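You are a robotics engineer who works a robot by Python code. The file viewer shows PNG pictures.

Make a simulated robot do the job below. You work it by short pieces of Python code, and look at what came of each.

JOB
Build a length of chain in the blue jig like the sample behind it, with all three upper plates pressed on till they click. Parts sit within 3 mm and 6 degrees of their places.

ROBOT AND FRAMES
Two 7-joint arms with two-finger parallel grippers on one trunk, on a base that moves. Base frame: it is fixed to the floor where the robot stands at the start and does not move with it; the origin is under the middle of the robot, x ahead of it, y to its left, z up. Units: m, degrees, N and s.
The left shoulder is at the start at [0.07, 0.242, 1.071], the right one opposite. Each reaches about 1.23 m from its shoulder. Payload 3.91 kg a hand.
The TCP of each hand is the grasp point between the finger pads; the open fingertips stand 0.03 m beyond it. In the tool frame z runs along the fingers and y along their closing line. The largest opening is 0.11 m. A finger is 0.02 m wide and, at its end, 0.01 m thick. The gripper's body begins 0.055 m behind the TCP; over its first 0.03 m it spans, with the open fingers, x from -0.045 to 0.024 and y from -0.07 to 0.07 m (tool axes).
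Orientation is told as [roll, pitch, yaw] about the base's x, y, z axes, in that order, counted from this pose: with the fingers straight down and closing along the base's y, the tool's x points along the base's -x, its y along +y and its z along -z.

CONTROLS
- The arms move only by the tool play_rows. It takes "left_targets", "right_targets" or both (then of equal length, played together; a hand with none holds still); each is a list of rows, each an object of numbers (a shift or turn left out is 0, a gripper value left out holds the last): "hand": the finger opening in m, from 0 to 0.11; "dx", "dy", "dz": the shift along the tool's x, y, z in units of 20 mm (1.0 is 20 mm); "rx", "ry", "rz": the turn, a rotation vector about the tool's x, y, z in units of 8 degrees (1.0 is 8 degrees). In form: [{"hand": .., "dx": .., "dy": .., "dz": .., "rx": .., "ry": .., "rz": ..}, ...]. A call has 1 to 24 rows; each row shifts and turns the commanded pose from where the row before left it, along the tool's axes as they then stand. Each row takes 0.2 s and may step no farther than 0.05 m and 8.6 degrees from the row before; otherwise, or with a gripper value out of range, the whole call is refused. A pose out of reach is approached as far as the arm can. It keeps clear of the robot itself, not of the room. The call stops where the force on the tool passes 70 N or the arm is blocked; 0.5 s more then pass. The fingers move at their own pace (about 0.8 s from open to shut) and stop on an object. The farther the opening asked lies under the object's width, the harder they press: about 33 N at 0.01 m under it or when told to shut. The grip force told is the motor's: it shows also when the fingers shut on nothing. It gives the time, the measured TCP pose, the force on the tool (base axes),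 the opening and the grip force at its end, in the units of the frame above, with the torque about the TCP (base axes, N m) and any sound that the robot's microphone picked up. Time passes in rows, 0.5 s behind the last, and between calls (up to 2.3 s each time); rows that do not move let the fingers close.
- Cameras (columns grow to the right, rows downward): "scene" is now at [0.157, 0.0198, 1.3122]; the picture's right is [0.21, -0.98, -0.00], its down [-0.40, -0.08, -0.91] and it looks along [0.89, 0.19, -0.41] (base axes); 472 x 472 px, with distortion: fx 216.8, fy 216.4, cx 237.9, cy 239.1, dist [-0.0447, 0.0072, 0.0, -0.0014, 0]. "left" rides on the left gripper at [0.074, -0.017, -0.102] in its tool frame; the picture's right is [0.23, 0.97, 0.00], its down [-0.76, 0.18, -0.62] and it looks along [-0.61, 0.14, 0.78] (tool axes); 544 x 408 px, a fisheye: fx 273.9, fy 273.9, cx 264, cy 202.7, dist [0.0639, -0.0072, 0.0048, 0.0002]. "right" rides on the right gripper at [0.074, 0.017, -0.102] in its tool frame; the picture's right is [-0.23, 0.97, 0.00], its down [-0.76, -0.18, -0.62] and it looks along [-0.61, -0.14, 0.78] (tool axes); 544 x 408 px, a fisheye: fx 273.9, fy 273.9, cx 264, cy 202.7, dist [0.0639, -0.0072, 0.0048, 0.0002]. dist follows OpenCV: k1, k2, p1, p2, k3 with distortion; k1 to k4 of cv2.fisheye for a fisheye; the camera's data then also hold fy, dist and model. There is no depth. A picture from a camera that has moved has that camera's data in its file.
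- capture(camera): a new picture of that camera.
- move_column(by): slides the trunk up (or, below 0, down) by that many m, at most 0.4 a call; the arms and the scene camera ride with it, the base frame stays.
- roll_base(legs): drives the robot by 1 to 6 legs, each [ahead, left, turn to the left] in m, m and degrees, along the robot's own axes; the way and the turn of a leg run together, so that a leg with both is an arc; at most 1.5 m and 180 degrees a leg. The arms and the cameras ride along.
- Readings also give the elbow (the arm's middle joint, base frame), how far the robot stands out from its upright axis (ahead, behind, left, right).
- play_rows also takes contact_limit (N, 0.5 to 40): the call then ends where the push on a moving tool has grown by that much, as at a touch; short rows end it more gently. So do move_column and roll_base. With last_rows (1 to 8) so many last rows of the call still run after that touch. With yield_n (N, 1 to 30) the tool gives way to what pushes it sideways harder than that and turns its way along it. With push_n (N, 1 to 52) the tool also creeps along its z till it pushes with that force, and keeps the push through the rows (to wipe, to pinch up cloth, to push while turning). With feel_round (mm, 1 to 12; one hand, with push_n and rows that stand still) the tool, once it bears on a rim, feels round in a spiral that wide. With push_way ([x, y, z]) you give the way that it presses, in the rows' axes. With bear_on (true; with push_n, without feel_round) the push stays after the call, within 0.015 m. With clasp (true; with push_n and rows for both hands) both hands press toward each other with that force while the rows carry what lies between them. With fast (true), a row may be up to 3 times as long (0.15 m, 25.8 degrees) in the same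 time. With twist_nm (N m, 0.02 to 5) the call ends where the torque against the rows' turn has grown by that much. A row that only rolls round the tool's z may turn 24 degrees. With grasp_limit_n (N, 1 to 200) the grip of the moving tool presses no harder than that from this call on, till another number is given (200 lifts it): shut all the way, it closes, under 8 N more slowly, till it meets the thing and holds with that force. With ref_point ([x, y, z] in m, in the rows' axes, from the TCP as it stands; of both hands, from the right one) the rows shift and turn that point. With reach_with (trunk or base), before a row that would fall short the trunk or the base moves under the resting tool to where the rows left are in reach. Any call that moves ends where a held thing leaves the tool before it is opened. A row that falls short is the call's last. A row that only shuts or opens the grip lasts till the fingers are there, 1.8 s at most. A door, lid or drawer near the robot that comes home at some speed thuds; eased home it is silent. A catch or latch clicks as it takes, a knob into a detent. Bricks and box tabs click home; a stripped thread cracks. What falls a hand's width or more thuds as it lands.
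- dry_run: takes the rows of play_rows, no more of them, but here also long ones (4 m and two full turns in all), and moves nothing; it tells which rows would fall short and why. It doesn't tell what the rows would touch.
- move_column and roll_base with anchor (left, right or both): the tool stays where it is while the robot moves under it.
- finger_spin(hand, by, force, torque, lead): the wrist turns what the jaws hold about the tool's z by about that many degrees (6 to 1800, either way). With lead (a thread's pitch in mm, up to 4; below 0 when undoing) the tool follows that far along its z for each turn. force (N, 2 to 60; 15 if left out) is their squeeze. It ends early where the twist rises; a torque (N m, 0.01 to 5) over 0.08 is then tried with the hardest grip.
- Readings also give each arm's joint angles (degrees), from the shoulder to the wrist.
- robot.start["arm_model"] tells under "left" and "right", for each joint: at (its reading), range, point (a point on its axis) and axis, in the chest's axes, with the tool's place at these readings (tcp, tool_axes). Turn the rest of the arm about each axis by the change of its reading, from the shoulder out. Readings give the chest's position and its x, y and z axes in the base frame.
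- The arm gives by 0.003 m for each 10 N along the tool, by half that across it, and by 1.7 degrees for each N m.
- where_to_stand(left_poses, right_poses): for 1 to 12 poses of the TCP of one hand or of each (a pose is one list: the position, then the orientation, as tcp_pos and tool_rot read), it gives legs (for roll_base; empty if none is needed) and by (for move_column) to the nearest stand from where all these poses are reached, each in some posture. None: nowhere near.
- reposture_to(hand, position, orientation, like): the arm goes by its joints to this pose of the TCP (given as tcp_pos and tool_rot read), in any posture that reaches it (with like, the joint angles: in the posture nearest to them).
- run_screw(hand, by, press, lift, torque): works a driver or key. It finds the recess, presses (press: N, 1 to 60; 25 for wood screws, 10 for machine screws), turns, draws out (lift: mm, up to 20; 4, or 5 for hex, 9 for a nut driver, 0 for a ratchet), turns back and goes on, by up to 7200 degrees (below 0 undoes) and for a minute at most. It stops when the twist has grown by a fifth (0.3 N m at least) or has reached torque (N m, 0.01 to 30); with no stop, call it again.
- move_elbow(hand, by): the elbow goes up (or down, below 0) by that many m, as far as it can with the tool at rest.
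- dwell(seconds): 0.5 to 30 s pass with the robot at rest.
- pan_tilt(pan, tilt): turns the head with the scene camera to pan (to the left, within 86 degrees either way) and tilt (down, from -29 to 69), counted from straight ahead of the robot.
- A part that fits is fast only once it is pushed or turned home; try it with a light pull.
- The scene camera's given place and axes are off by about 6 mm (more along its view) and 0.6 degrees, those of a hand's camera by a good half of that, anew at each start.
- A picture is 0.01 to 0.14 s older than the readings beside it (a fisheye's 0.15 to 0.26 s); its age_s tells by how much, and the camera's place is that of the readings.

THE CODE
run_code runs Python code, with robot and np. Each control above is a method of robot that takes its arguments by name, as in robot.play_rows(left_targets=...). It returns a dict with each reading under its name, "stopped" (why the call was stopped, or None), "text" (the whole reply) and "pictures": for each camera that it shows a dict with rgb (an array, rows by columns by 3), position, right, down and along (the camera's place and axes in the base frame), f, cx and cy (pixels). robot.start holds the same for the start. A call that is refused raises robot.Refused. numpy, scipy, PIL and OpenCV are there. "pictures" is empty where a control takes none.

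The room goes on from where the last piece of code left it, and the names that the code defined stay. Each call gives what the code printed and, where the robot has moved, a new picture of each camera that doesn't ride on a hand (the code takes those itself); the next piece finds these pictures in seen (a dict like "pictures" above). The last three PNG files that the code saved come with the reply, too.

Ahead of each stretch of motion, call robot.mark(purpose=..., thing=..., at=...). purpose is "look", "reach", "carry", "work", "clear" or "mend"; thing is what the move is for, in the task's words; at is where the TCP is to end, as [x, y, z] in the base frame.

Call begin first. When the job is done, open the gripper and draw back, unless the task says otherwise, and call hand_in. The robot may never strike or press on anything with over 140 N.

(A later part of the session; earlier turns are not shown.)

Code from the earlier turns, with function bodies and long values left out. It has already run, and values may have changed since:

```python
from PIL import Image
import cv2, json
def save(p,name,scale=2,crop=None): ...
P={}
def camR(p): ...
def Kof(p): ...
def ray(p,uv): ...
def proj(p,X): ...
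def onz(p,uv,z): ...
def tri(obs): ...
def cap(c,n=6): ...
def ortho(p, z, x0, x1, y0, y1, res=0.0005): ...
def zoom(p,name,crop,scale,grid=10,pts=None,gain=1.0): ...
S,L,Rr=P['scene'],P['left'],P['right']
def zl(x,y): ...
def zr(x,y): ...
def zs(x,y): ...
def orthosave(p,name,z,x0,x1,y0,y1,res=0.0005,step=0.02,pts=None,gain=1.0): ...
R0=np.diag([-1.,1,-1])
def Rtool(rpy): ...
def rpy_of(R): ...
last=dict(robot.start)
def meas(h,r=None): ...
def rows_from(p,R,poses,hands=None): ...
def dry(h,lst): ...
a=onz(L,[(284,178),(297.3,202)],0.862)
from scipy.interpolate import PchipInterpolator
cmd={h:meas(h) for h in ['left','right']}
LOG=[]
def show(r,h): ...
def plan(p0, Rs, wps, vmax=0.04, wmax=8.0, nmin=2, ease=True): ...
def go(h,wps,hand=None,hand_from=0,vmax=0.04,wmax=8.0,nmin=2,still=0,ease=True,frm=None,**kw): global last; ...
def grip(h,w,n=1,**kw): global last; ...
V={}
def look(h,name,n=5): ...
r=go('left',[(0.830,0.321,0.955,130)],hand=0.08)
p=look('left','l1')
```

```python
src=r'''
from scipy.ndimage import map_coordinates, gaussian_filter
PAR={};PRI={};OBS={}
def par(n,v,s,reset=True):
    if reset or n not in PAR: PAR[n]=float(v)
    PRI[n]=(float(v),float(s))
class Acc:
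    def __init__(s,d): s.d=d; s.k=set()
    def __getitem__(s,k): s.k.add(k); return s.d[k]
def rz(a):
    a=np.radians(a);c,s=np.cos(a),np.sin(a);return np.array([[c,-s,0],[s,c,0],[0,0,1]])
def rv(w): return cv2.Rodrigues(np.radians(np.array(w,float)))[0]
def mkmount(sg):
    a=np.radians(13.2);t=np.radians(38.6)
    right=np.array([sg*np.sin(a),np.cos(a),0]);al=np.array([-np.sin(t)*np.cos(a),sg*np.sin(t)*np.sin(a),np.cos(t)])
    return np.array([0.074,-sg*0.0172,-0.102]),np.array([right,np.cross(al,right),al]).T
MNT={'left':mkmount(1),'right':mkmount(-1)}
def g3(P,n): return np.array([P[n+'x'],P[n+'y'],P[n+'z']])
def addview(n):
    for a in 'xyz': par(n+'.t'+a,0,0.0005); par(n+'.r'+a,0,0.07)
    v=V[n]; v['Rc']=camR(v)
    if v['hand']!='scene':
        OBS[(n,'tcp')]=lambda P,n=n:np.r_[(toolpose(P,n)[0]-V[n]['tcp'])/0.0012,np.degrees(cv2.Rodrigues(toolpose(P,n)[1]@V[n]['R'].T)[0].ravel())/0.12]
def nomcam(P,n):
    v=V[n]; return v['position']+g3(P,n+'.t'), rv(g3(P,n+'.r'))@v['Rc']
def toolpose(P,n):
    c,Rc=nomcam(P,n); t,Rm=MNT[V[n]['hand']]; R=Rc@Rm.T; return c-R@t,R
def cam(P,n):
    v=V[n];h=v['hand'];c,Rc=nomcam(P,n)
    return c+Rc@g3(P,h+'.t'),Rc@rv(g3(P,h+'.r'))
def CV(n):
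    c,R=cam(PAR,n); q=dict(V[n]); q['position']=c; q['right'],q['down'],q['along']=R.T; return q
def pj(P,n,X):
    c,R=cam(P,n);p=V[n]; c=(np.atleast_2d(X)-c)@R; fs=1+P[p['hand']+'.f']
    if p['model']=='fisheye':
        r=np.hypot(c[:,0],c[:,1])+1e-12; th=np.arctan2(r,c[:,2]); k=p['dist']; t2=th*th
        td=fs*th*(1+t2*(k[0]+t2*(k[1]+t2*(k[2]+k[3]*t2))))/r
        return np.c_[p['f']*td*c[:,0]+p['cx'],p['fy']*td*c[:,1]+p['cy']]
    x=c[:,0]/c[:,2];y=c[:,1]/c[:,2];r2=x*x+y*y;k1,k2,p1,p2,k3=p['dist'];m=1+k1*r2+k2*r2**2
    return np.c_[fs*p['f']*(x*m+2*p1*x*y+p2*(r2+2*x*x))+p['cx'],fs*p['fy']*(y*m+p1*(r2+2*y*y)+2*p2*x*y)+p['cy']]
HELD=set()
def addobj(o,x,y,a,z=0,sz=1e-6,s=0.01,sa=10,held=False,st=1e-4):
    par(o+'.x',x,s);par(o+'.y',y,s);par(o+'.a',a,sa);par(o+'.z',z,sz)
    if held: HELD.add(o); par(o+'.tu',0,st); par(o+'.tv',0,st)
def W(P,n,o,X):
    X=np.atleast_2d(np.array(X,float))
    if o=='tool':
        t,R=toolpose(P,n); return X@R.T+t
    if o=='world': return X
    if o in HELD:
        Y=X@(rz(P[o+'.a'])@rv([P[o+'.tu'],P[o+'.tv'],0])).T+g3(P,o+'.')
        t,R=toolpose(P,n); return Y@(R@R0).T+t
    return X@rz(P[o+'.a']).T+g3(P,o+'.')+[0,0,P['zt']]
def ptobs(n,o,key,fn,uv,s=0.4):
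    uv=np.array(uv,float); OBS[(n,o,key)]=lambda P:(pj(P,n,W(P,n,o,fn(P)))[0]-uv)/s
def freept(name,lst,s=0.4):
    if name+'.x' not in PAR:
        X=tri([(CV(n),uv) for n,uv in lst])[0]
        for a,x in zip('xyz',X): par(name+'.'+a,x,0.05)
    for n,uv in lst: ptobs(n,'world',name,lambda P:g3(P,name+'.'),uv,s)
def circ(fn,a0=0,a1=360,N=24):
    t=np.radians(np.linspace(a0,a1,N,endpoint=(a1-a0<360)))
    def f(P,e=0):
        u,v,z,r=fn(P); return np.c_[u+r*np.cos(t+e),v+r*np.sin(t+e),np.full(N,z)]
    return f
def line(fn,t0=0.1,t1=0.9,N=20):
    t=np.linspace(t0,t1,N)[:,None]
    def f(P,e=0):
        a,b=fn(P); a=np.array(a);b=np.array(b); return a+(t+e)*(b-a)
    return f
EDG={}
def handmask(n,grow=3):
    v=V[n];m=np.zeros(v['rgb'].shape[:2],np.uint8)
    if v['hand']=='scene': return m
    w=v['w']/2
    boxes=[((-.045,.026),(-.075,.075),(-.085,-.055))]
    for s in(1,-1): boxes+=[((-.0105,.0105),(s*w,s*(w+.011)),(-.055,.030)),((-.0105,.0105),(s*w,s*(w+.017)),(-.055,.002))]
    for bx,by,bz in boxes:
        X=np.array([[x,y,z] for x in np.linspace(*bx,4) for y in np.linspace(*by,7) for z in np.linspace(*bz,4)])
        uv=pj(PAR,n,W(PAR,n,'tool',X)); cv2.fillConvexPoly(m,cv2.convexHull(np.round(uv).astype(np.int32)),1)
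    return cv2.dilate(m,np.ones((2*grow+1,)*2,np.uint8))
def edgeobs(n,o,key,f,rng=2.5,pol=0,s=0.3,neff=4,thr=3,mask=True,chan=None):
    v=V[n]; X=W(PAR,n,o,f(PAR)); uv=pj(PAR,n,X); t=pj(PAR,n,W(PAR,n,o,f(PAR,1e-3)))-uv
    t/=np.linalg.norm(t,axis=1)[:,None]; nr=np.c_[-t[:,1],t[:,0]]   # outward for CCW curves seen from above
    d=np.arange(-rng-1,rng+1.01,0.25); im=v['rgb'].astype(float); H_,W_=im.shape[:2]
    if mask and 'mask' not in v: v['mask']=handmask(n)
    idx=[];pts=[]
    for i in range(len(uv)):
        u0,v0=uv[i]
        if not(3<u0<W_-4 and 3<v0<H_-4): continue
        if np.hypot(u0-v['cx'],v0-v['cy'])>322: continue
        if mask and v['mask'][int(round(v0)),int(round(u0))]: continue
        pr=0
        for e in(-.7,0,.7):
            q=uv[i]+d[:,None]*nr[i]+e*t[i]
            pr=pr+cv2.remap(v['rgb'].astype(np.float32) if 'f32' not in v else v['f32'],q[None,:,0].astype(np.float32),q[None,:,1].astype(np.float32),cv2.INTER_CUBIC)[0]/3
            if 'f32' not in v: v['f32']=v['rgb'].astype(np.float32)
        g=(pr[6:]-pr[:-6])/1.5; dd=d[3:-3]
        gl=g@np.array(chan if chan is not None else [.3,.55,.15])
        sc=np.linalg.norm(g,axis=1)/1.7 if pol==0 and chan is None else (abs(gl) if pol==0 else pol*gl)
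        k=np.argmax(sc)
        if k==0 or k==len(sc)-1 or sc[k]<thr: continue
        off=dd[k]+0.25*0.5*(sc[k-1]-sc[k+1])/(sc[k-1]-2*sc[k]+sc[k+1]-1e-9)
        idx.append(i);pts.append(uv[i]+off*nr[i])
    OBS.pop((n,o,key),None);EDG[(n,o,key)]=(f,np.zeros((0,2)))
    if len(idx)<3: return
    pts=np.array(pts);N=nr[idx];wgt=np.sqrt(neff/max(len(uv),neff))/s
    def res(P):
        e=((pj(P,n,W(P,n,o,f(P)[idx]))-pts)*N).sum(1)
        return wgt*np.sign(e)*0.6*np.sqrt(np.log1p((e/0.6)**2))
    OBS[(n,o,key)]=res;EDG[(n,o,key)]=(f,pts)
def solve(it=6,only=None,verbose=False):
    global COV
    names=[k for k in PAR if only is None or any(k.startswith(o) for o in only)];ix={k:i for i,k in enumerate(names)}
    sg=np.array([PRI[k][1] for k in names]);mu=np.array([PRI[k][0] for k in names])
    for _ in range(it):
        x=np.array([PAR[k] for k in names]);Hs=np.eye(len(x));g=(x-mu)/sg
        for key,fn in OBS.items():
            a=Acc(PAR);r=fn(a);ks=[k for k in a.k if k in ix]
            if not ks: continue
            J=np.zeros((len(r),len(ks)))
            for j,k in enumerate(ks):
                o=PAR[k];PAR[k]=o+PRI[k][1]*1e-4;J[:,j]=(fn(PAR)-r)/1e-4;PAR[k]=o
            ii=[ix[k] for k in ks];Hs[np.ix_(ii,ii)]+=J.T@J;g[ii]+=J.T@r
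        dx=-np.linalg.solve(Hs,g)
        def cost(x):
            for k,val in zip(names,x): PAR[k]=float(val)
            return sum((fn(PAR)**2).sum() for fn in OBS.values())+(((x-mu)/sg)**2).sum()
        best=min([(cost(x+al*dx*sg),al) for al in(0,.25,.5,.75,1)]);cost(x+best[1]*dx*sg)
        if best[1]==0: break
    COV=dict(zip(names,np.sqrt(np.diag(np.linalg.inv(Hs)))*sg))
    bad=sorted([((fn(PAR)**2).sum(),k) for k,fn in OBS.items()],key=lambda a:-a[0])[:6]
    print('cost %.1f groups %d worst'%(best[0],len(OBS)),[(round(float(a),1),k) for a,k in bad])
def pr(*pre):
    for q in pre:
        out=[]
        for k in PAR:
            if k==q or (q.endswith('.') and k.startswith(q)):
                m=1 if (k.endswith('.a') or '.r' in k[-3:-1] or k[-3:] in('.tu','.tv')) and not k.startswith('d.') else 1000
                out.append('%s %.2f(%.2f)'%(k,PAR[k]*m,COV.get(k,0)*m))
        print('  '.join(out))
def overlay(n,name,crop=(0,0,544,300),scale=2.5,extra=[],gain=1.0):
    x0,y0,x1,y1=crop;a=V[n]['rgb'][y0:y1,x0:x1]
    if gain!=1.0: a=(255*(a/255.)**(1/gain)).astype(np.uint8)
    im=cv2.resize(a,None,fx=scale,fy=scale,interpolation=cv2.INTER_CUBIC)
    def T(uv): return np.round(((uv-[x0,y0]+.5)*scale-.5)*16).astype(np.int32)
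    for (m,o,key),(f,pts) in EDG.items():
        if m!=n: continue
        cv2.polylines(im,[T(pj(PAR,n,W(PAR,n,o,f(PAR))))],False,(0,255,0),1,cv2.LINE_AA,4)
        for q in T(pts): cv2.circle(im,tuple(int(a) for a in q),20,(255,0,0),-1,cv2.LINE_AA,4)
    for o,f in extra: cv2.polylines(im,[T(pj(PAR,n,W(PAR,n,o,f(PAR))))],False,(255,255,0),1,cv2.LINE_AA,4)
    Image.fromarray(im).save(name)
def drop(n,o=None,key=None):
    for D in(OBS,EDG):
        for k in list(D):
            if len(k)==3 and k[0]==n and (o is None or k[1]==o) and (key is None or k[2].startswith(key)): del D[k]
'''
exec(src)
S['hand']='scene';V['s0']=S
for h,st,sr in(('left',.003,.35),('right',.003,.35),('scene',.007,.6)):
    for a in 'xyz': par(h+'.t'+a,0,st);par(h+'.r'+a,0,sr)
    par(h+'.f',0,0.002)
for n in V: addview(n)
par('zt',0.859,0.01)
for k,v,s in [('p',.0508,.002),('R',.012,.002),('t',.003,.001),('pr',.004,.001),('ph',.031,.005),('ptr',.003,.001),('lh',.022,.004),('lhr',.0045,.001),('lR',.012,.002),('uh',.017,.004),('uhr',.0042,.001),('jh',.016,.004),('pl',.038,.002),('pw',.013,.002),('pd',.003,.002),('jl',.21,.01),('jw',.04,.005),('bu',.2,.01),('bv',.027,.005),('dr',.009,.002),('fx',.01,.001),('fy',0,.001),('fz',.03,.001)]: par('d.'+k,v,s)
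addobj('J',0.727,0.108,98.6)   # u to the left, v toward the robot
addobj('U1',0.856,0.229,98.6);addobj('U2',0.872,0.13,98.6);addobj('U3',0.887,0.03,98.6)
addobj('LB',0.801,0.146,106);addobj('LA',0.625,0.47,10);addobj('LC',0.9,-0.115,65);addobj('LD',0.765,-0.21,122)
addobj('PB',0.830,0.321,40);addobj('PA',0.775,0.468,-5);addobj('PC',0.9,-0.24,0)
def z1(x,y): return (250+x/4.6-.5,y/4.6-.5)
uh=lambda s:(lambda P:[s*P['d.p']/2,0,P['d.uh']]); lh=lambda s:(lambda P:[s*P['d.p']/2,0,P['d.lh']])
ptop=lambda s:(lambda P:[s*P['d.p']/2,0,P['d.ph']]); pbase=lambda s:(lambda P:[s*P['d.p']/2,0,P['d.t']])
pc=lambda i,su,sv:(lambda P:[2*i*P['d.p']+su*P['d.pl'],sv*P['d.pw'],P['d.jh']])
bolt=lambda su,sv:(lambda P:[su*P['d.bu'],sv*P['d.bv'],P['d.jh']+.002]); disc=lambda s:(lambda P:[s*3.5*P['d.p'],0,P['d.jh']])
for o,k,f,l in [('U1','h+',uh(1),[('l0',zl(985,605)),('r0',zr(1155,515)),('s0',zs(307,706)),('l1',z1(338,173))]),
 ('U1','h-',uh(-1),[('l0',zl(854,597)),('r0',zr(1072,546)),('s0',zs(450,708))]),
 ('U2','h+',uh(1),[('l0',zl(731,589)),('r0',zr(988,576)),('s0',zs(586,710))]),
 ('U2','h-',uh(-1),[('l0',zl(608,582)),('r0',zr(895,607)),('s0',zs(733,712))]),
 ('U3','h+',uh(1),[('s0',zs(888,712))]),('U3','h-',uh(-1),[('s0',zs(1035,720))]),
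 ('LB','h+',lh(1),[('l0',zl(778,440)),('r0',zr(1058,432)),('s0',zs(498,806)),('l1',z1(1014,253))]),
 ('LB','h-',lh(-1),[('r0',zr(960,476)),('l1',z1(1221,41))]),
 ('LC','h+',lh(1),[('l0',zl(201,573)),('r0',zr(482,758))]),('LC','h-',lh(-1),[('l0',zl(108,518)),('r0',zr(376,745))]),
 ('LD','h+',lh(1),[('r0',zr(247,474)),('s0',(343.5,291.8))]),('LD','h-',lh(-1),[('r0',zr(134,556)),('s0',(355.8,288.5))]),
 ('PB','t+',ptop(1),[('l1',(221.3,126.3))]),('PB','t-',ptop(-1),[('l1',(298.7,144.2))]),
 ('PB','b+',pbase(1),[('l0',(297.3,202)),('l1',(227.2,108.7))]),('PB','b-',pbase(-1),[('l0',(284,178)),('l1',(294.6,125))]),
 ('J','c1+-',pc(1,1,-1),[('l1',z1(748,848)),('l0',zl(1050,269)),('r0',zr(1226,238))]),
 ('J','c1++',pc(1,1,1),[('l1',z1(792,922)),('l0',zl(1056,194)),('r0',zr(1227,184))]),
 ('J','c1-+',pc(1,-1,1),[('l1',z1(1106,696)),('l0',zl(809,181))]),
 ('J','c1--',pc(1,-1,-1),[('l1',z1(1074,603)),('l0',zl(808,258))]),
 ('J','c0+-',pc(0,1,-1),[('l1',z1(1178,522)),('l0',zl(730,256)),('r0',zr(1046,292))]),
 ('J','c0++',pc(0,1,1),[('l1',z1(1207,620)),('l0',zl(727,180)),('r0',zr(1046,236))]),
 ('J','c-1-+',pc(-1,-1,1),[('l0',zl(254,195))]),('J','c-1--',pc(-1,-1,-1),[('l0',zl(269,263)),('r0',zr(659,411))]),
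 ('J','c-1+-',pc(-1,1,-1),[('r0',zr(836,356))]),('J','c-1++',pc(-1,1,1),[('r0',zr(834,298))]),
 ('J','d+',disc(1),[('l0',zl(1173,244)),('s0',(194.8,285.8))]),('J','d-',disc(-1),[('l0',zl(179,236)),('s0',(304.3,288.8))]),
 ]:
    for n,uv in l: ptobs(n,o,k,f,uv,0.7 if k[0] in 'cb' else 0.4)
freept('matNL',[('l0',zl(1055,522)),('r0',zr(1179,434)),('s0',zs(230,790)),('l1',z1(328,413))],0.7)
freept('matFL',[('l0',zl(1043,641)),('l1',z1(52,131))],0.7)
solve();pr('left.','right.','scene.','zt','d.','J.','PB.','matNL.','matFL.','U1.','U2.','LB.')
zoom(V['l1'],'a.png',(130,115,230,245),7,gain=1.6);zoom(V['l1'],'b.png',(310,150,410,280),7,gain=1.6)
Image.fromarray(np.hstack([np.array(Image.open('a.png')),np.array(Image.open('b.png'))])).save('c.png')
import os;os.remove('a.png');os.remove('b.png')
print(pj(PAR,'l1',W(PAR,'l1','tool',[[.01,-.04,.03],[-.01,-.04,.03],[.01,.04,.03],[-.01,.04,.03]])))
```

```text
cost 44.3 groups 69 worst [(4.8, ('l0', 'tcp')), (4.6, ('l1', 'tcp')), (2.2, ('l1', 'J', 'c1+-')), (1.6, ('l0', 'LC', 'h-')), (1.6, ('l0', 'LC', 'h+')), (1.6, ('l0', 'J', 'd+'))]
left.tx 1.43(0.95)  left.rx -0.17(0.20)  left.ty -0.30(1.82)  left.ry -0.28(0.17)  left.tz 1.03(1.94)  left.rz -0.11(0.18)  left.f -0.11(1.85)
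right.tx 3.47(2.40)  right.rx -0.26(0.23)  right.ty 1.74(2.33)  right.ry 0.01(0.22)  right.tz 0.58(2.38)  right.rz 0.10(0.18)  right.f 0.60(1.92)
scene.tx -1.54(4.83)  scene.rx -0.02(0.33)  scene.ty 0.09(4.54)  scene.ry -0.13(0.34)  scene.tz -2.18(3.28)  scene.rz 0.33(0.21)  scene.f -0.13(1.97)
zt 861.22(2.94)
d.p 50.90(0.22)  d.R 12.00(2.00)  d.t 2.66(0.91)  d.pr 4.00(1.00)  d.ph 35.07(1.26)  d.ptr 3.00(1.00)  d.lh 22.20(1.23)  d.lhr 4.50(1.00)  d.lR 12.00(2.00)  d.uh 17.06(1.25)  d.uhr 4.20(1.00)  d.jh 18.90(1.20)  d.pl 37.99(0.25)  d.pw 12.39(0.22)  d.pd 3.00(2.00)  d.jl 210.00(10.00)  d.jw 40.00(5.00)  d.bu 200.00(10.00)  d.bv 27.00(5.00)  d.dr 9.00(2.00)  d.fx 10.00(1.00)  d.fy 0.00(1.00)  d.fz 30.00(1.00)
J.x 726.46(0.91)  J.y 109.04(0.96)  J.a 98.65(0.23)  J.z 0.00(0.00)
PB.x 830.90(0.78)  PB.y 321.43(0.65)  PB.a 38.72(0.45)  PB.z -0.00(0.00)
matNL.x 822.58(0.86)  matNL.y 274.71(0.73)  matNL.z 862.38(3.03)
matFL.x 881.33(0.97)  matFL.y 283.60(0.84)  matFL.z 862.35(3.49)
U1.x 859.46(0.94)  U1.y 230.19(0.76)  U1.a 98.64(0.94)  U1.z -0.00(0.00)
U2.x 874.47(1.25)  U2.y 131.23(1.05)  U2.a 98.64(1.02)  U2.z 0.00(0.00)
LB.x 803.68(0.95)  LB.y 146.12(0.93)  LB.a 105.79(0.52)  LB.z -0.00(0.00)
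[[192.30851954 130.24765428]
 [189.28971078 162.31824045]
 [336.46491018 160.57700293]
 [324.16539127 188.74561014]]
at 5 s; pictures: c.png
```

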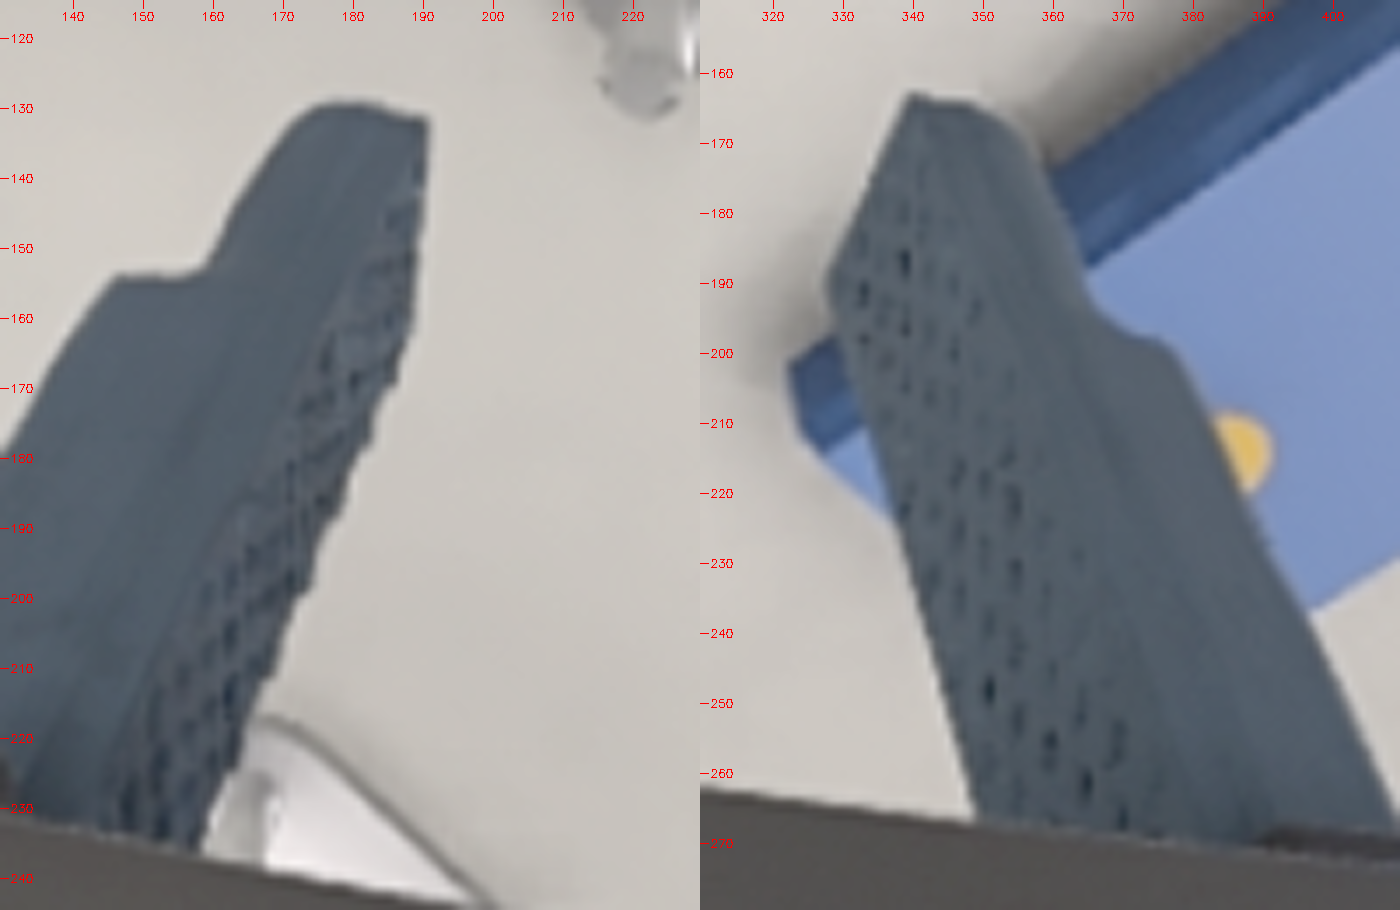

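```python
src2=r'''
def fingers(n,rng=2.5):
    w=V[n]['w']/2
    for s in(1,-1):
        c=lambda P,sx,dz=0,dy=0,s=s:[sx*P['d.fx'],s*(w+P['d.fy']+dy),P['d.fz']+dz]
        edgeobs(n,'tool','tip%d'%s,line(lambda P,c=c:(c(P,1),c(P,-1)),.12,.88,10),rng,mask=False,neff=1)
        edgeobs(n,'tool','far%d'%s,line(lambda P,c=c:(c(P,-1),c(P,-1,-.025)),.12,.9,10),rng,mask=False,neff=.3)
        edgeobs(n,'tool','end%d'%s,line(lambda P,c=c:(c(P,1),c(P,1,0,.0025)),.3,1,4),rng,mask=False,neff=.7)
def jig(n,rng=2.,pockets=(-1,0,1),discs=(1,-1),outer=True):
    c=(cam(PAR,n)[0]-g3(PAR,'J.'))@rz(PAR['J.a'])
    for i in pockets:
        u0=2*i*PAR['d.p']
        for k,a,b,vis in(('v-',(-1,-1),(1,-1),c[1]+PAR['d.pw']),('u+',(1,-1),(1,1),u0+PAR['d.pl']-c[0]),('v+',(1,1),(-1,1),PAR['d.pw']-c[1]),('u-',(-1,1),(-1,-1),c[0]-u0+PAR['d.pl'])):
            f=line(lambda P,i=i,a=a,b=b:(pc(i,*a)(P),pc(i,*b)(P)),.08,.92,20 if k[0]=='v' else 8)
            edgeobs(n,'J','p%d%s'%(i,k),f,rng,pol=1,neff=3 if k[0]=='v' else 1.5,thr=2,s=.4)
    for s in discs: edgeobs(n,'J','disc%d'%s,circ(lambda P,s=s:(s*3.5*P['d.p'],0,P['d.jh']+P['d.dh'],P['d.dr'])),rng,pol=1,chan=[-.5,0,.5],thr=15,neff=5)
def outline(n,o,zk,rk,rng=2.,pol=0,parts=('s+','s-','e+','e-'),neff=3,tag='',thr=3,s_=.3):
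    for s,t in((1,'+'),(-1,'-')):
        if 's'+t in parts: edgeobs(n,o,tag+'s'+t,line(lambda P,s=s:([s*P['d.p']/2,s*P[rk],P[zk]],[-s*P['d.p']/2,s*P[rk],P[zk]]),0,1),rng,pol,neff=neff,thr=thr,s=s_)
        if 'e'+t in parts: edgeobs(n,o,tag+'e'+t,circ(lambda P,s=s:(s*P['d.p']/2,0,P[zk],P[rk]),-90*s,-90*s+180,20),rng,pol,neff=neff,thr=thr,s=s_)
def holes(n,o,zk,rk,rng=2.,pol=1,which=(1,-1),thr=3,mask=True):
    for s in which: edgeobs(n,o,'H%d'%s,circ(lambda P,s=s:(s*P['d.p']/2,0,P[zk],P[rk])),rng,pol,neff=5,thr=thr,mask=mask)
'''
exec(src2)
par('d.dh',0.0003,0.0004);par('d.zero',0,1e-6)
fc=lambda sx,s,w:(lambda P:[sx*P['d.fx'],s*(w/2+P['d.fy']),P['d.fz']])
for k,f,uv in[('a',fc(1,-1,.08),(190.9,131.2)),('b',fc(-1,-1,.08),(188.2,163.5)),('c',fc(1,1,.08),(339.6,162.3)),('d',fc(-1,1,.08),(327.4,190.8))]: ptobs('l1','tool',k,f,uv,.7)
for k,f,uv in[('a',fc(1,-1,.11),(163.8,126.8)),('c',fc(1,1,.11),(363,168.7)),('d',fc(-1,1,.11),(349.7,194.3))]: ptobs('l0','tool',k,f,uv,.7)
for k,f,uv in[('a',fc(1,-1,.11),(158.3,163.3)),('b',fc(-1,-1,.11),(171,189)),('c',fc(1,1,.11),zr(331,302)),('d',fc(-1,1,.11),zr(340,455))]: ptobs('r0','tool',k,f,uv,.8)
solve()
for it in range(2):
    for n in('l0','r0','l1'): fingers(n)
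    jig('l1',pockets=(0,1),discs=(1,));jig('l0',discs=(1,))
    holes('l1','U1','d.uh','d.uhr',which=(1,));outline('l1','U1','d.uh','d.R',pol=-1,parts=('s+','e+'))
    for o in('U1','U2'): holes('l0',o,'d.uh','d.uhr',rng=1.5)
    holes('l1','LB','d.lh','d.lhr');outline('l1','LB','d.lh','d.lR',pol=-1,parts=('s-',))
    solve()
pr('left.','right.','scene.','zt','d.','J.','PB.','matNL.','matFL.','U1.','U2.','LB.')
def stad(o,zk,rk):
    return [(o,circ(lambda P,s=s:(s*P['d.p']/2,0,P[zk],P[rk]),-90*s,-90*s+180,20)) for s in(1,-1)]+[(o,line(lambda P,s=s:([s*P['d.p']/2,s*P[rk],P[zk]],[-s*P['d.p']/2,s*P[rk],P[zk]]),0,1)) for s in(1,-1)]
def twoc(o,zk,rk): return [(o,circ(lambda P,s=s:(s*P['d.p']/2,0,P[zk],P[rk]),0,359.9)) for s in(1,-1)]
def pinm(o): return stad(o,'d.t','d.R')+twoc(o,'d.t','d.pr')+twoc(o,'d.ph','d.ptr')
overlay('l1','c.png',(160,0,544,250),3.6,pinm('PB'))
```

```text
cost 54.4 groups 80 worst [(4.9, ('l1', 'tcp')), (4.7, ('l0', 'tcp')), (1.8, ('r0', 'tool', 'd')), (1.8, ('l1', 'J', 'c1+-')), (1.8, ('l0', 'J', 'c-1-+')), (1.7, ('l0', 'LC', 'h+'))]
cost 112.2 groups 128 worst [(9.1, ('l0', 'U2', 'H1')), (5.2, ('l0', 'J', 'p-1v+')), (5.1, ('l1', 'tcp')), (5.0, ('l1', 'U1', 'H1')), (4.6, ('l0', 'tcp')), (4.5, ('l0', 'U1', 'H1'))]
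cost 113.3 groups 128 worst [(8.9, ('l0', 'U2', 'H1')), (6.0, ('l0', 'J', 'p-1v+')), (5.1, ('l1', 'tcp')), (4.9, ('l1', 'U1', 'H1')), (4.6, ('l0', 'tcp')), (4.5, ('l0', 'U1', 'H1'))]
left.tx 0.52(0.31)  left.rx -0.34(0.15)  left.ty -1.39(0.67)  left.ry -0.18(0.10)  left.tz 1.45(1.12)  left.rz -0.11(0.07)  left.f -0.24(1.71)
right.tx 4.61(0.42)  right.rx -0.21(0.16)  right.ty 2.40(0.69)  right.ry 0.01(0.13)  right.tz 1.48(1.02)  right.rz 0.13(0.08)  right.f 0.71(1.87)
scene.tx -1.59(4.78)  scene.rx 0.03(0.32)  scene.ty 0.74(4.36)  scene.ry -0.14(0.33)  scene.tz -0.58(2.56)  scene.rz 0.34(0.19)  scene.f -0.03(1.96)
zt 861.06(1.69)
d.p 50.77(0.12)  d.R 12.04(0.13)  d.t 2.66(0.91)  d.pr 4.00(1.00)  d.ph 34.73(1.23)  d.ptr 3.00(1.00)  d.lh 22.13(1.20)  d.lhr 4.33(0.09)  d.lR 12.11(0.18)  d.uh 17.38(1.17)  d.uhr 3.95(0.08)  d.jh 18.83(1.16)  d.pl 37.93(0.14)  d.pw 12.60(0.11)  d.pd 3.00(2.00)  d.jl 210.00(10.00)  d.jw 40.00(5.00)  d.bu 200.00(10.00)  d.bv 27.00(5.00)  d.dr 8.71(0.19)  d.fx 9.74(0.11)  d.fy 1.04(0.28)  d.fz 29.82(0.91)  d.dh 0.39(0.37)  d.zero 0.00(0.00)
J.x 727.26(0.53)  J.y 109.49(0.53)  J.a 98.66(0.11)  J.z 0.00(0.00)
PB.x 831.47(0.52)  PB.y 321.51(0.51)  PB.a 38.72(0.40)  PB.z -0.00(0.00)
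matNL.x 823.22(0.66)  matNL.y 274.93(0.62)  matNL.z 862.27(1.69)
matFL.x 881.76(0.65)  matFL.y 283.81(0.63)  matFL.z 862.52(2.36)
U1.x 860.08(0.49)  U1.y 230.61(0.48)  U1.a 98.53(0.29)  U1.z -0.00(0.00)
U2.x 874.81(0.64)  U2.y 131.54(0.60)  U2.a 98.77(0.61)  U2.z 0.00(0.00)
LB.x 804.48(0.53)  LB.y 146.62(0.57)  LB.a 106.02(0.26)  LB.z -0.00(0.00)
at 5 s; pictures: c.png
```

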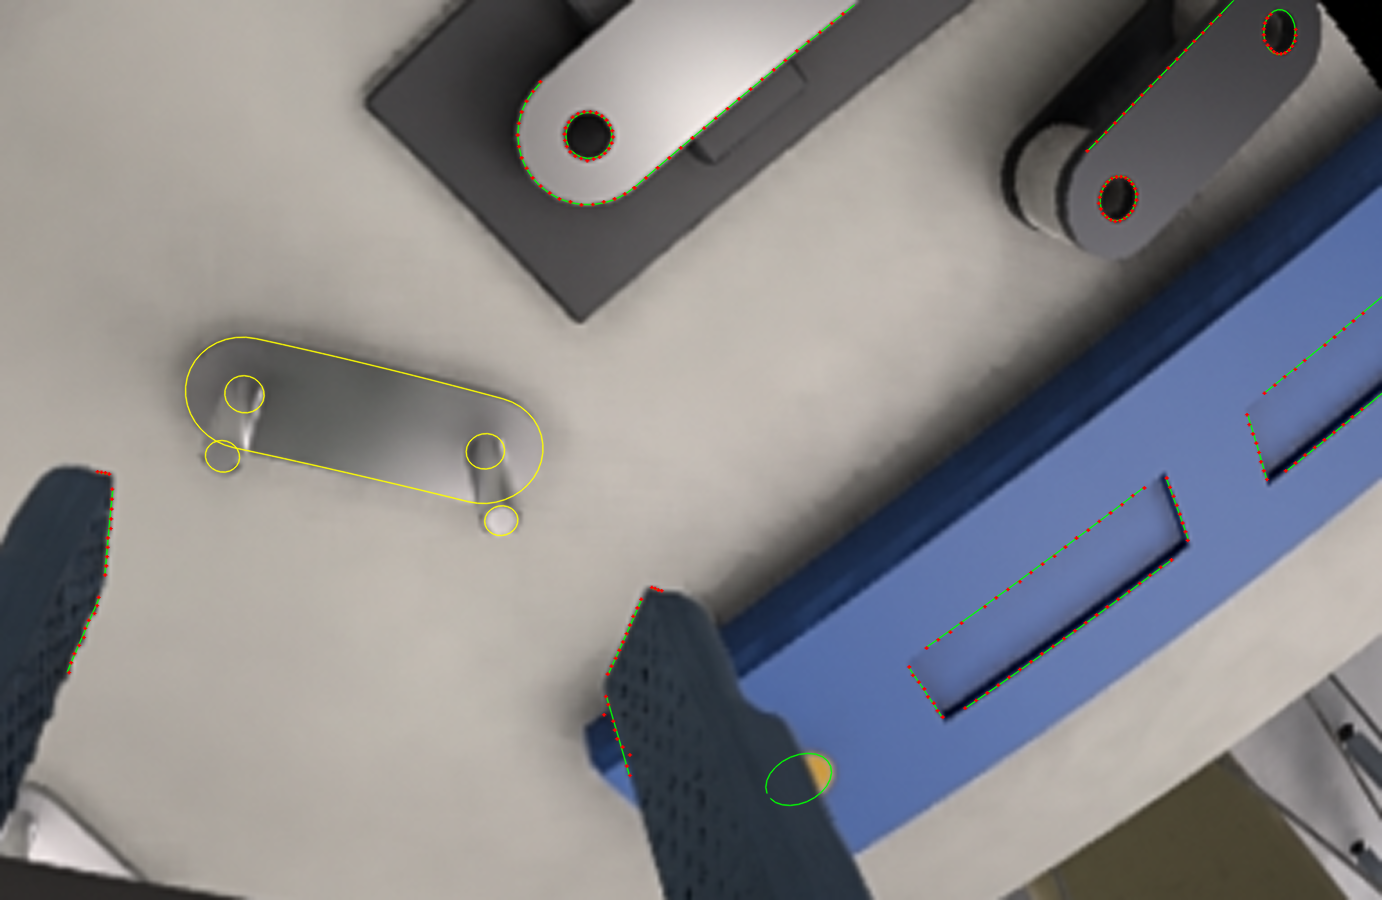

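```python
outline('l1','PB','d.t','d.R',pol=1,parts=('s+',),rng=1.5);outline('l1','PB','d.zero','d.R',pol=1,parts=('s-',),rng=1.5,tag='b');solve();pr('PB.','d.t','zt')
def sync(n):
    h=V[n]['hand']; t,R=toolpose(PAR,n); print('true-cmd mm',np.round((t-cmd[h][0])*1000,2),'pos',np.round(t,4),'rpy',np.round(rpy_of(R),2),'cmd rpy',np.round(rpy_of(cmd[h][1]),2))
    cmd[h]=(t,cmd[h][1])
sync('l1')
g=(PAR['PB.x'],PAR['PB.y'],0.900,PAR['PB.a']+90)
r=go('left',[g],hand=0.072,vmax=0.018)
look('left','l2');addview('l2')
overlay('l2','c.png',(140,60,420,280),4.6,pinm('PB'))
```

```text
cost 117.2 groups 130 worst [(8.8, ('l0', 'U2', 'H1')), (6.0, ('l0', 'J', 'p-1v+')), (5.6, ('l1', 'U1', 'H1')), (5.1, ('l1', 'tcp')), (4.7, ('l0', 'tcp')), (4.5, ('l0', 'U1', 'H1'))]
PB.x 831.45(0.50)  PB.y 321.53(0.50)  PB.a 38.98(0.32)  PB.z -0.00(0.00)
d.t 3.27(0.65)
zt 860.89(1.56)
true-cmd mm [-1.7   0.27  0.18] pos [0.8283 0.3213 0.9552] rpy [-4.0000e-02 -3.0000e-02  1.2988e+02] cmd rpy [  0.   0. 130.]
t 5.9 stopped: None | pos [0.831, 0.3227, 0.902] rot [-0.3, -0.2, 128.9] F [-0.3, -0.9, -1.0] M [-0.03, 0.03, -0.02] w 0.072 gf 0.1
    {"left joints allow a turn about the tool's z of": [160.0, -180.0]}
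    rows 5 aim [0.8314 0.3215 0.9   ] [  0.     0.   128.98]
at 6 s; pictures: scene, c.png
```

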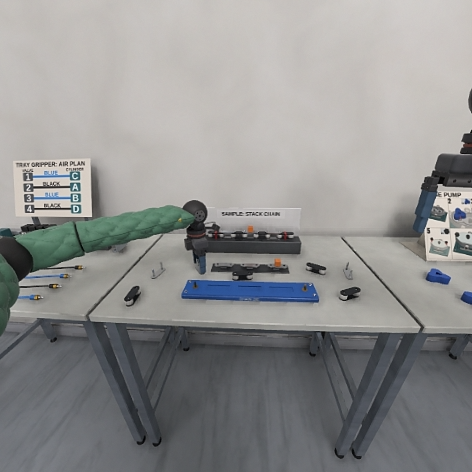

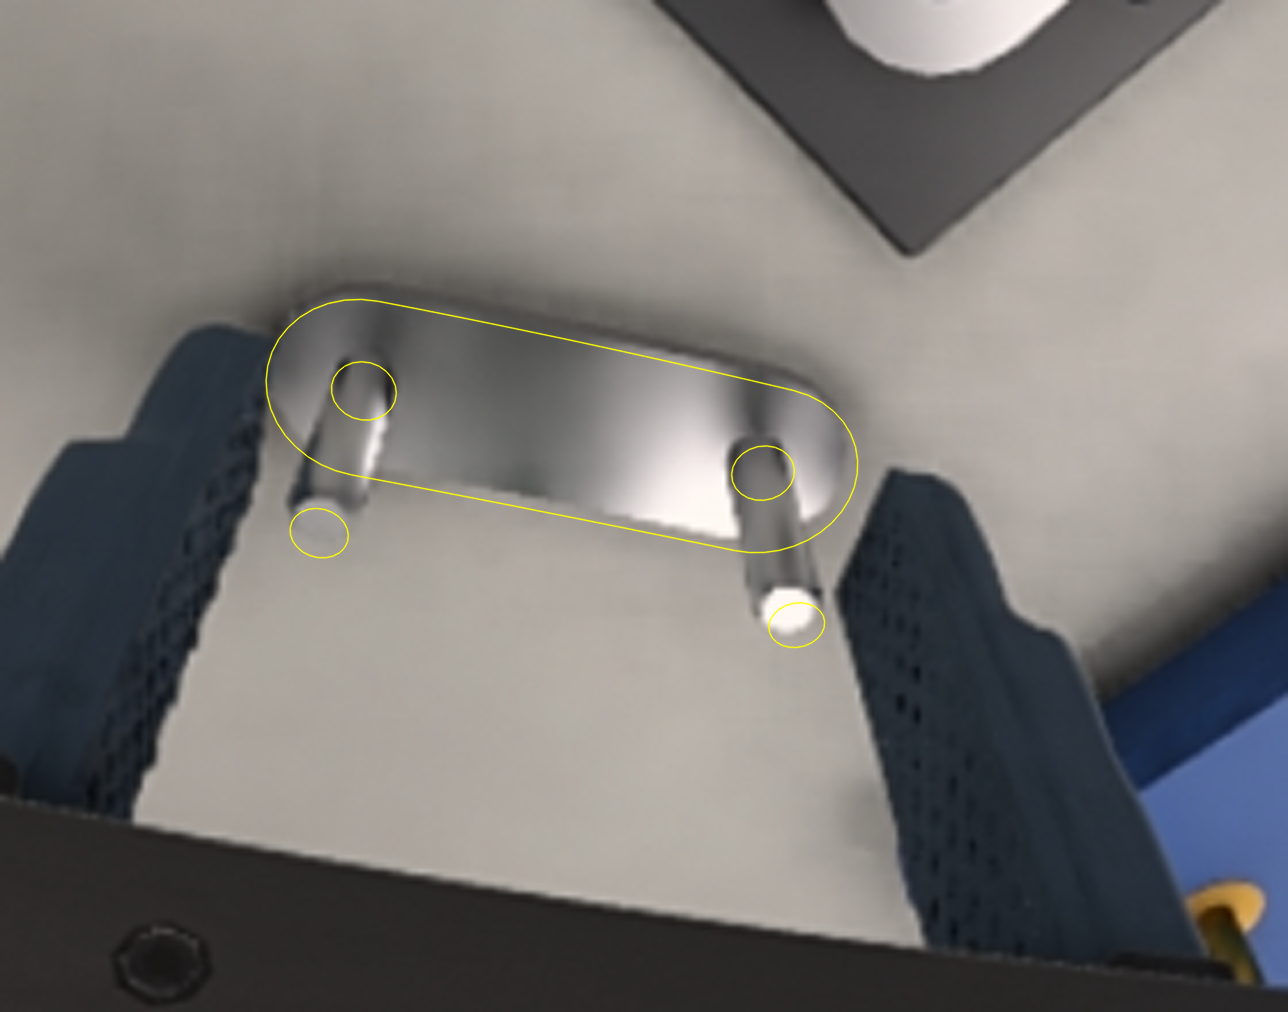

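```python
def zz(crop,scale): return lambda x,y:(crop[0]+(x+.5)/scale-.5,crop[1]+(y+.5)/scale-.5)
z=zz((140,60),4.6)
ptobs('l2','PB','t-',ptop(-1),z(788,610));ptobs('l2','PB','t+',ptop(1),z(321,522),.7)
freept('matNL',[('l2',z(912,259))],.7)
solve()
for it in range(2):
    fingers('l2');drop('l2','tool','tip-1');drop('l2','tool','end-1')
    outline('l2','PB','d.t','d.R',parts=('s+',),rng=2)
    holes('l2','PB','d.ph','d.ptr',pol=-1,which=(-1,));holes('l1','PB','d.ph','d.ptr',pol=-1,which=(-1,),rng=1.5)
    edgeobs('l2','U1','e+',circ(lambda P:(P['d.p']/2,0,P['d.uh'],P['d.R']),-20,85,14),3,-1)
    edgeobs('l2','J','disc1',circ(lambda P:(3.5*P['d.p'],0,P['d.jh']+P['d.dh'],P['d.dr']),130,340),3,pol=1,chan=[-.5,0,.5],thr=15)
    solve()
pr('left.','l2.','l1.','zt','d.','J.','PB.')
sync('l2')
overlay('l2','c.png',(140,40,420,280),4.6,pinm('PB'))
r=grip('left',0.0,grasp_limit_n=15)
look('left','l3');addview('l3');sync('l3')
overlay('l3','d.png',(140,60,420,280),4.6,pinm('PB'))
```

```text
cost 128.8 groups 134 worst [(8.8, ('l0', 'U2', 'H1')), (6.0, ('l0', 'J', 'p-1v+')), (5.9, ('l1', 'tcp')), (5.7, ('l1', 'U1', 'H1')), (4.7, ('l0', 'tcp')), (4.6, ('l0', 'U1', 'H1'))]
cost 154.7 groups 143 worst [(9.0, ('l0', 'U2', 'H1')), (7.6, ('l1', 'tcp')), (5.9, ('l0', 'J', 'p-1v+')), (5.7, ('l2', 'PB', 's+')), (4.9, ('l0', 'U1', 'H1')), (4.9, ('l0', 'tcp'))]
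cost 156.0 groups 143 worst [(9.0, ('l0', 'U2', 'H1')), (7.7, ('l1', 'tcp')), (6.8, ('l2', 'PB', 's+')), (5.9, ('l0', 'J', 'p-1v+')), (4.9, ('l0', 'U1', 'H1')), (4.8, ('l0', 'tcp'))]
left.tx 0.44(0.30)  left.rx -0.29(0.14)  left.ty -1.24(0.66)  left.ry -0.15(0.10)  left.tz 1.01(1.06)  left.rz -0.10(0.07)  left.f 0.89(1.67)
l2.tx 0.02(0.35)  l2.rx 0.02(0.06)  l2.ty -0.13(0.33)  l2.ry 0.04(0.06)  l2.tz 1.25(0.37)  l2.rz -0.01(0.05)
l1.tx 0.38(0.35)  l1.rx 0.07(0.06)  l1.ty 0.15(0.33)  l1.ry -0.04(0.06)  l1.tz -0.94(0.35)  l1.rz 0.00(0.05)
zt 858.86(1.38)
d.p 50.91(0.11)  d.R 12.20(0.11)  d.t 3.15(0.60)  d.pr 4.00(1.00)  d.ph 35.20(0.59)  d.ptr 2.81(0.07)  d.lh 22.99(0.87)  d.lhr 4.34(0.09)  d.lR 12.15(0.18)  d.uh 17.99(0.89)  d.uhr 3.97(0.08)  d.jh 19.64(0.81)  d.pl 38.04(0.14)  d.pw 12.63(0.11)  d.pd 3.00(2.00)  d.jl 210.00(10.00)  d.jw 40.00(5.00)  d.bu 200.00(10.00)  d.bv 27.00(5.00)  d.dr 8.78(0.17)  d.fx 9.76(0.10)  d.fy 1.11(0.24)  d.fz 29.84(0.90)  d.dh 0.06(0.31)  d.zero -0.00(0.00)
J.x 727.32(0.50)  J.y 109.28(0.49)  J.a 98.65(0.11)  J.z 0.00(0.00)
PB.x 831.54(0.43)  PB.y 322.11(0.39)  PB.a 39.11(0.23)  PB.z -0.00(0.00)
true-cmd mm [-1.45  0.14  2.61] pos [0.83   0.3217 0.9026] rpy [ -0.19  -0.17 128.84] cmd rpy [  0.     0.   128.98]
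t 7.3 stopped: None | pos [0.831, 0.3228, 0.9023] rot [-0.1, 0.1, 128.9] F [0.0, 0.4, 1.8] M [0.04, -0.01, 0.0] w 0.058 gf 12.8
    {'left_mean force': [0.03, 0.23, 0.04], 'right_mean force': [-0.03, 0.2, 0.11], "left joints allow a turn about the tool's z of": [160.0, -180.0]}
true-cmd mm [ 0.    1.1  -1.21] pos [0.83   0.3228 0.9014] rpy [-5.0000e-02  1.5000e-01  1.2887e+02] cmd rpy [  0.     0.   128.98]
at 7 s; pictures: scene, c.png, d.png
```

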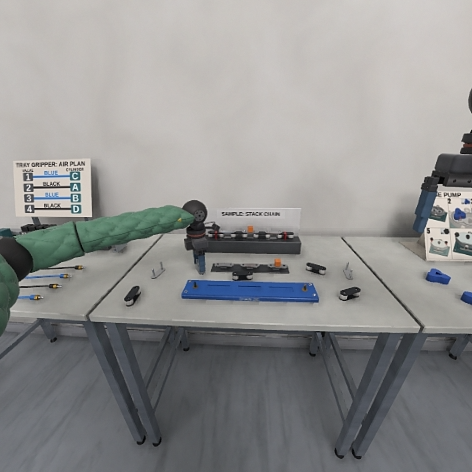

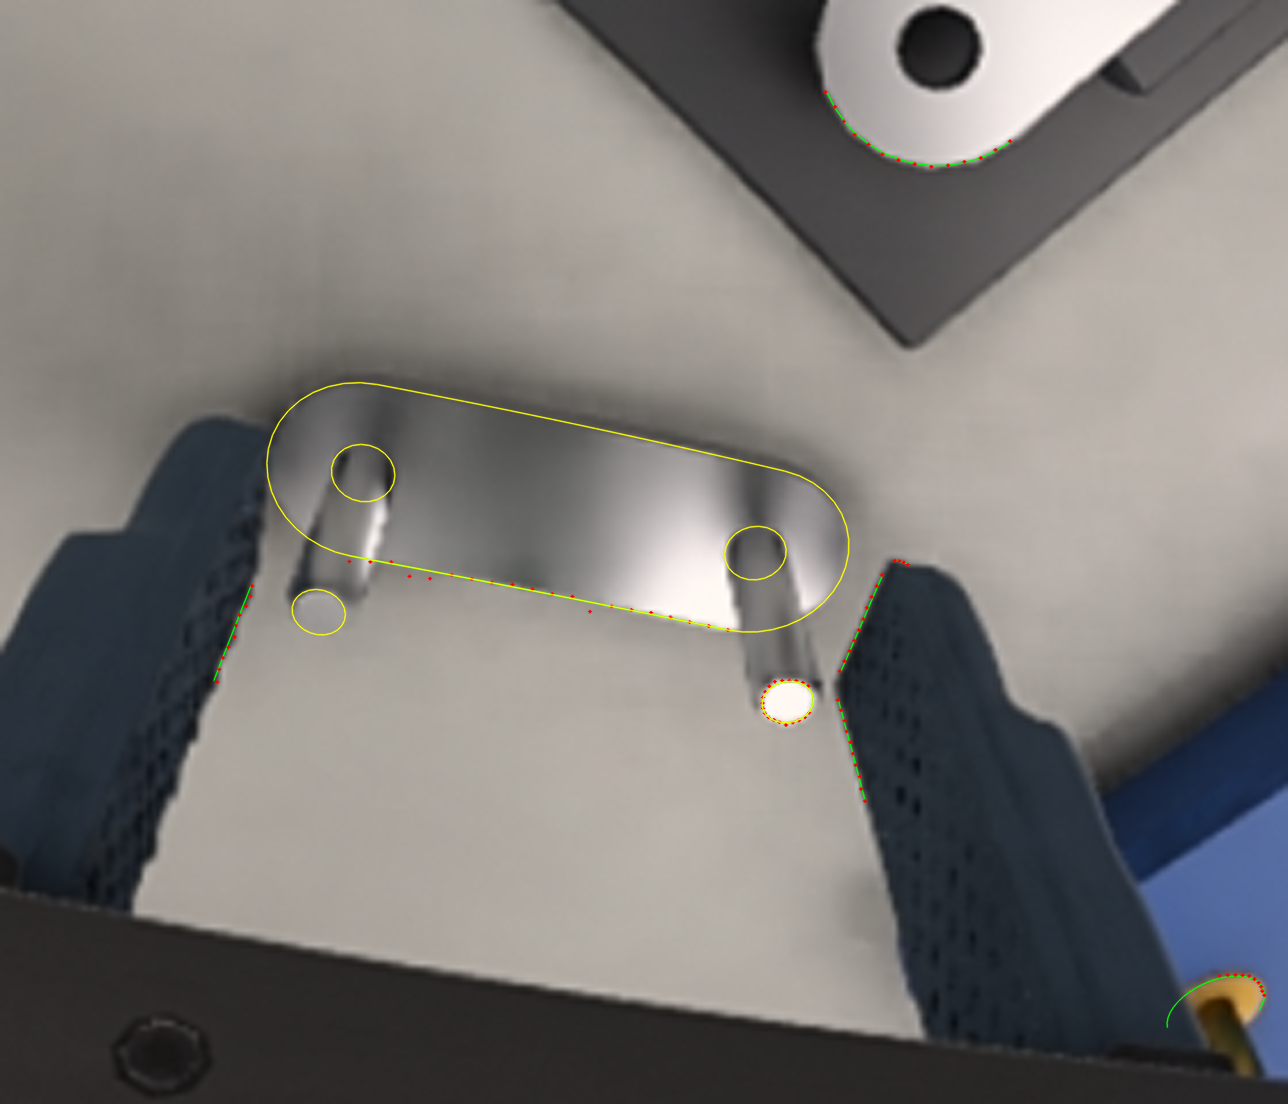

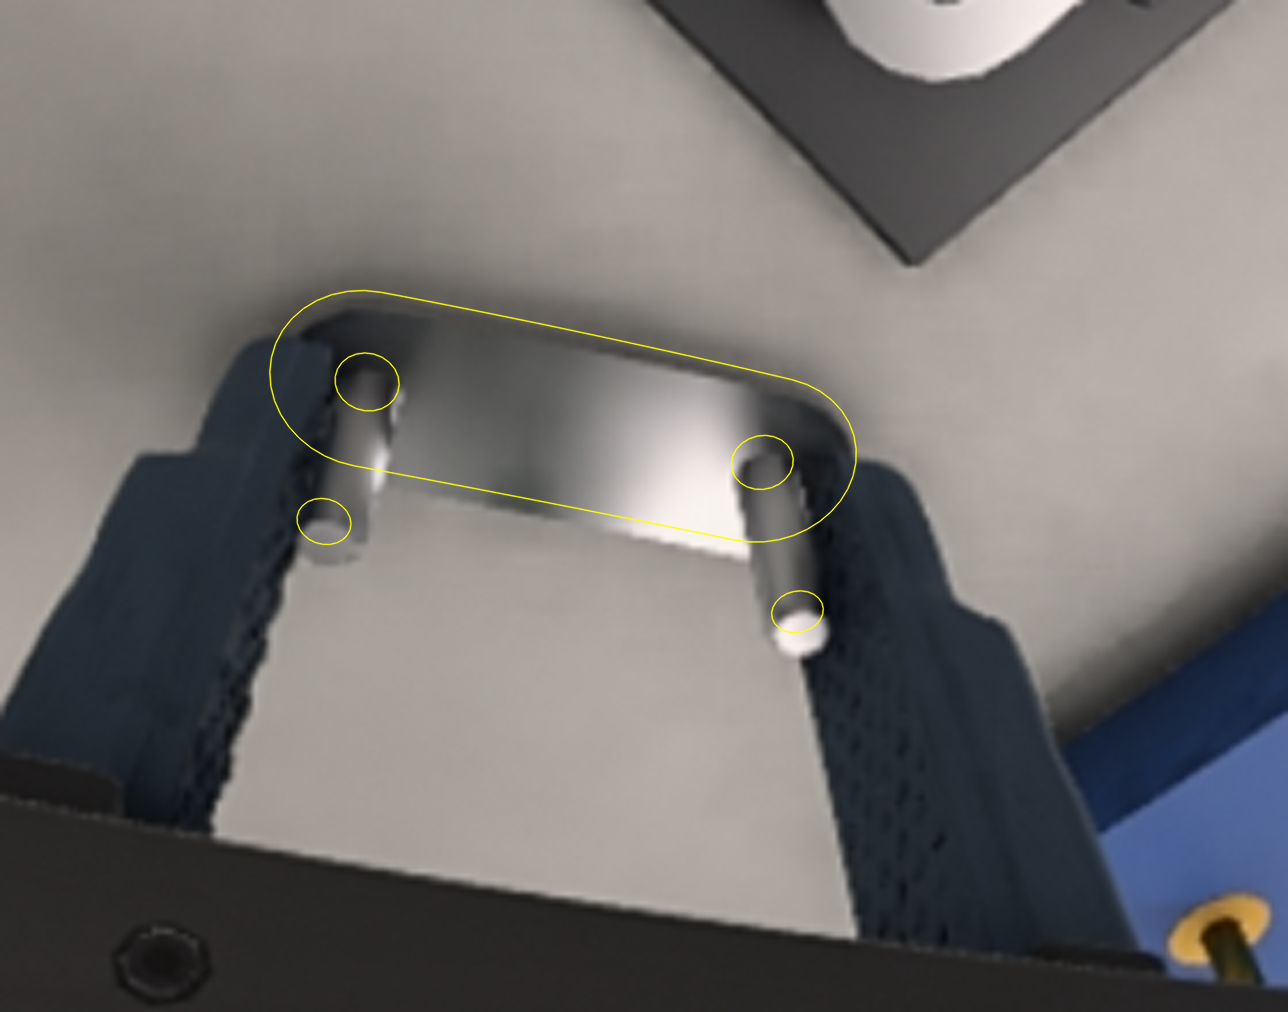

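```python
def loosen(n,s=0.003,sr=0.3):
    for a in 'xyz': par(n+'.t'+a,0,s,False); par(n+'.r'+a,0,sr,False)
    OBS.pop((n,'tcp'),None)
loosen('l2')
q=robot.capture(camera='left')['pictures']['left'];print(q['age_s'],q['position'],V['l3']['position'],V['l2']['age_s'],V['l1']['age_s'],np.abs(q['rgb'].astype(float)-V['l3']['rgb']).mean())
z=zz((140,60),4.6)
freept('matNL',[('l3',z(914,268))],.7)
ptobs('l3','J','d+',disc(1),z(1219,928),.7)
def addheld(o,src,n,s=0.0015,sa=1.0,st=0.5):
    t,R=toolpose(PAR,n);Hh=R@R0; X=(W(PAR,n,src,[0,0,0])[0]-t)@Hh
    addobj(o,X[0],X[1],PAR[src+'.a']-rpy_of(R)[2],X[2],0.01,s,sa,held=True,st=st)
    OBS[(n,o,'onground')]=lambda P:np.array([(W(P,n,o,[0,0,0])[0,2]-W(P,n,src,[0,0,0])[0,2])/0.0002])
addheld('hPB','PB','l3')
ptobs('l3','hPB','t-',ptop(-1),z(800,633));ptobs('l3','hPB','t+',ptop(1),z(328,541),.7)
solve()
for it in range(2):
    for n in('l2','l3'):
        holes(n,'U1','d.uh','d.uhr',which=(1,));outline(n,'U1','d.uh','d.R',pol=-1,parts=('s+','e+'));holes(n,'LB','d.lh','d.lhr');jig(n,pockets=(1,0),discs=(),rng=2.5)
    outline('l3','hPB','d.t','d.R',parts=('s+',),rng=1.5,thr=5);holes('l3','hPB','d.ph','d.ptr',pol=-1,which=(-1,),mask=False)
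    outline('l2','PB','d.t','d.R',parts=('s+',),rng=1.5,thr=5)
    solve()
pr('left.','l3.','l2.','l1.','zt','d.','J.','PB.','hPB.')
overlay('l3','d.png',(140,0,544,300),3.4,pinm('hPB'))
```

```text
0.199 [0.8896 0.2761 1.0036] [0.8896 0.2761 1.0036] 0.197 0.203 7.125635272491349
cost 143.0 groups 148 worst [(8.8, ('l0', 'U2', 'H1')), (6.6, ('l2', 'PB', 's+')), (6.0, ('l0', 'J', 'p-1v+')), (5.4, ('l1', 'U1', 'H1')), (4.8, ('l0', 'tcp')), (4.7, ('l1', 'tcp'))]
cost 161.4 groups 165 worst [(10.9, ('l0', 'U2', 'H1')), (7.0, ('l0', 'U1', 'H1')), (6.4, ('l0', 'J', 'p-1v+')), (6.2, ('l0', 'U1', 'H-1')), (4.8, ('l0', 'tcp')), (4.6, ('l1', 'tcp'))]
cost 162.2 groups 165 worst [(11.1, ('l0', 'U2', 'H1')), (7.3, ('l0', 'U1', 'H1')), (6.4, ('l0', 'U1', 'H-1')), (6.4, ('l0', 'J', 'p-1v+')), (4.8, ('l0', 'tcp')), (4.6, ('l1', 'tcp'))]
left.tx 0.40(0.28)  left.rx -0.37(0.13)  left.ty -1.45(0.65)  left.ry -0.13(0.10)  left.tz 0.88(1.04)  left.rz -0.11(0.07)  left.f 0.11(1.62)
l3.tx 0.06(0.33)  l3.rx -0.01(0.06)  l3.ty -0.86(0.32)  l3.ry 0.01(0.06)  l3.tz 0.22(0.35)  l3.rz 0.00(0.05)
l2.tx 0.19(0.39)  l2.rx -0.08(0.12)  l2.ty 0.36(0.44)  l2.ry -0.04(0.12)  l2.tz 3.55(0.46)  l2.rz 0.03(0.07)
l1.tx 0.25(0.35)  l1.rx 0.08(0.05)  l1.ty 0.50(0.32)  l1.ry -0.02(0.05)  l1.tz -0.16(0.33)  l1.rz -0.02(0.05)
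zt 860.70(1.31)
d.p 50.82(0.11)  d.R 12.06(0.08)  d.t 3.48(0.54)  d.pr 4.00(1.00)  d.ph 35.34(0.55)  d.ptr 2.82(0.05)  d.lh 22.29(0.80)  d.lhr 4.37(0.05)  d.lR 12.18(0.18)  d.uh 17.26(0.84)  d.uhr 4.13(0.04)  d.jh 18.98(0.75)  d.pl 37.96(0.12)  d.pw 12.56(0.09)  d.pd 3.00(2.00)  d.jl 210.00(10.00)  d.jw 40.00(5.00)  d.bu 200.00(10.00)  d.bv 27.00(5.00)  d.dr 8.76(0.17)  d.fx 9.78(0.10)  d.fy 1.20(0.24)  d.fz 29.90(0.90)  d.dh 0.38(0.28)  d.zero -0.00(0.00)
J.x 727.31(0.48)  J.y 109.76(0.49)  J.a 98.70(0.11)  J.z 0.00(0.00)
PB.x 831.76(0.41)  PB.y 322.24(0.38)  PB.a 39.07(0.23)  PB.z -0.00(0.00)
hPB.x -0.15(0.48)  hPB.y 0.05(0.31)  hPB.a -90.03(0.43)  hPB.z -40.89(1.27)  hPB.tu 0.08(0.31)  hPB.tv 0.04(0.46)
at 7 s; pictures: d.png
```

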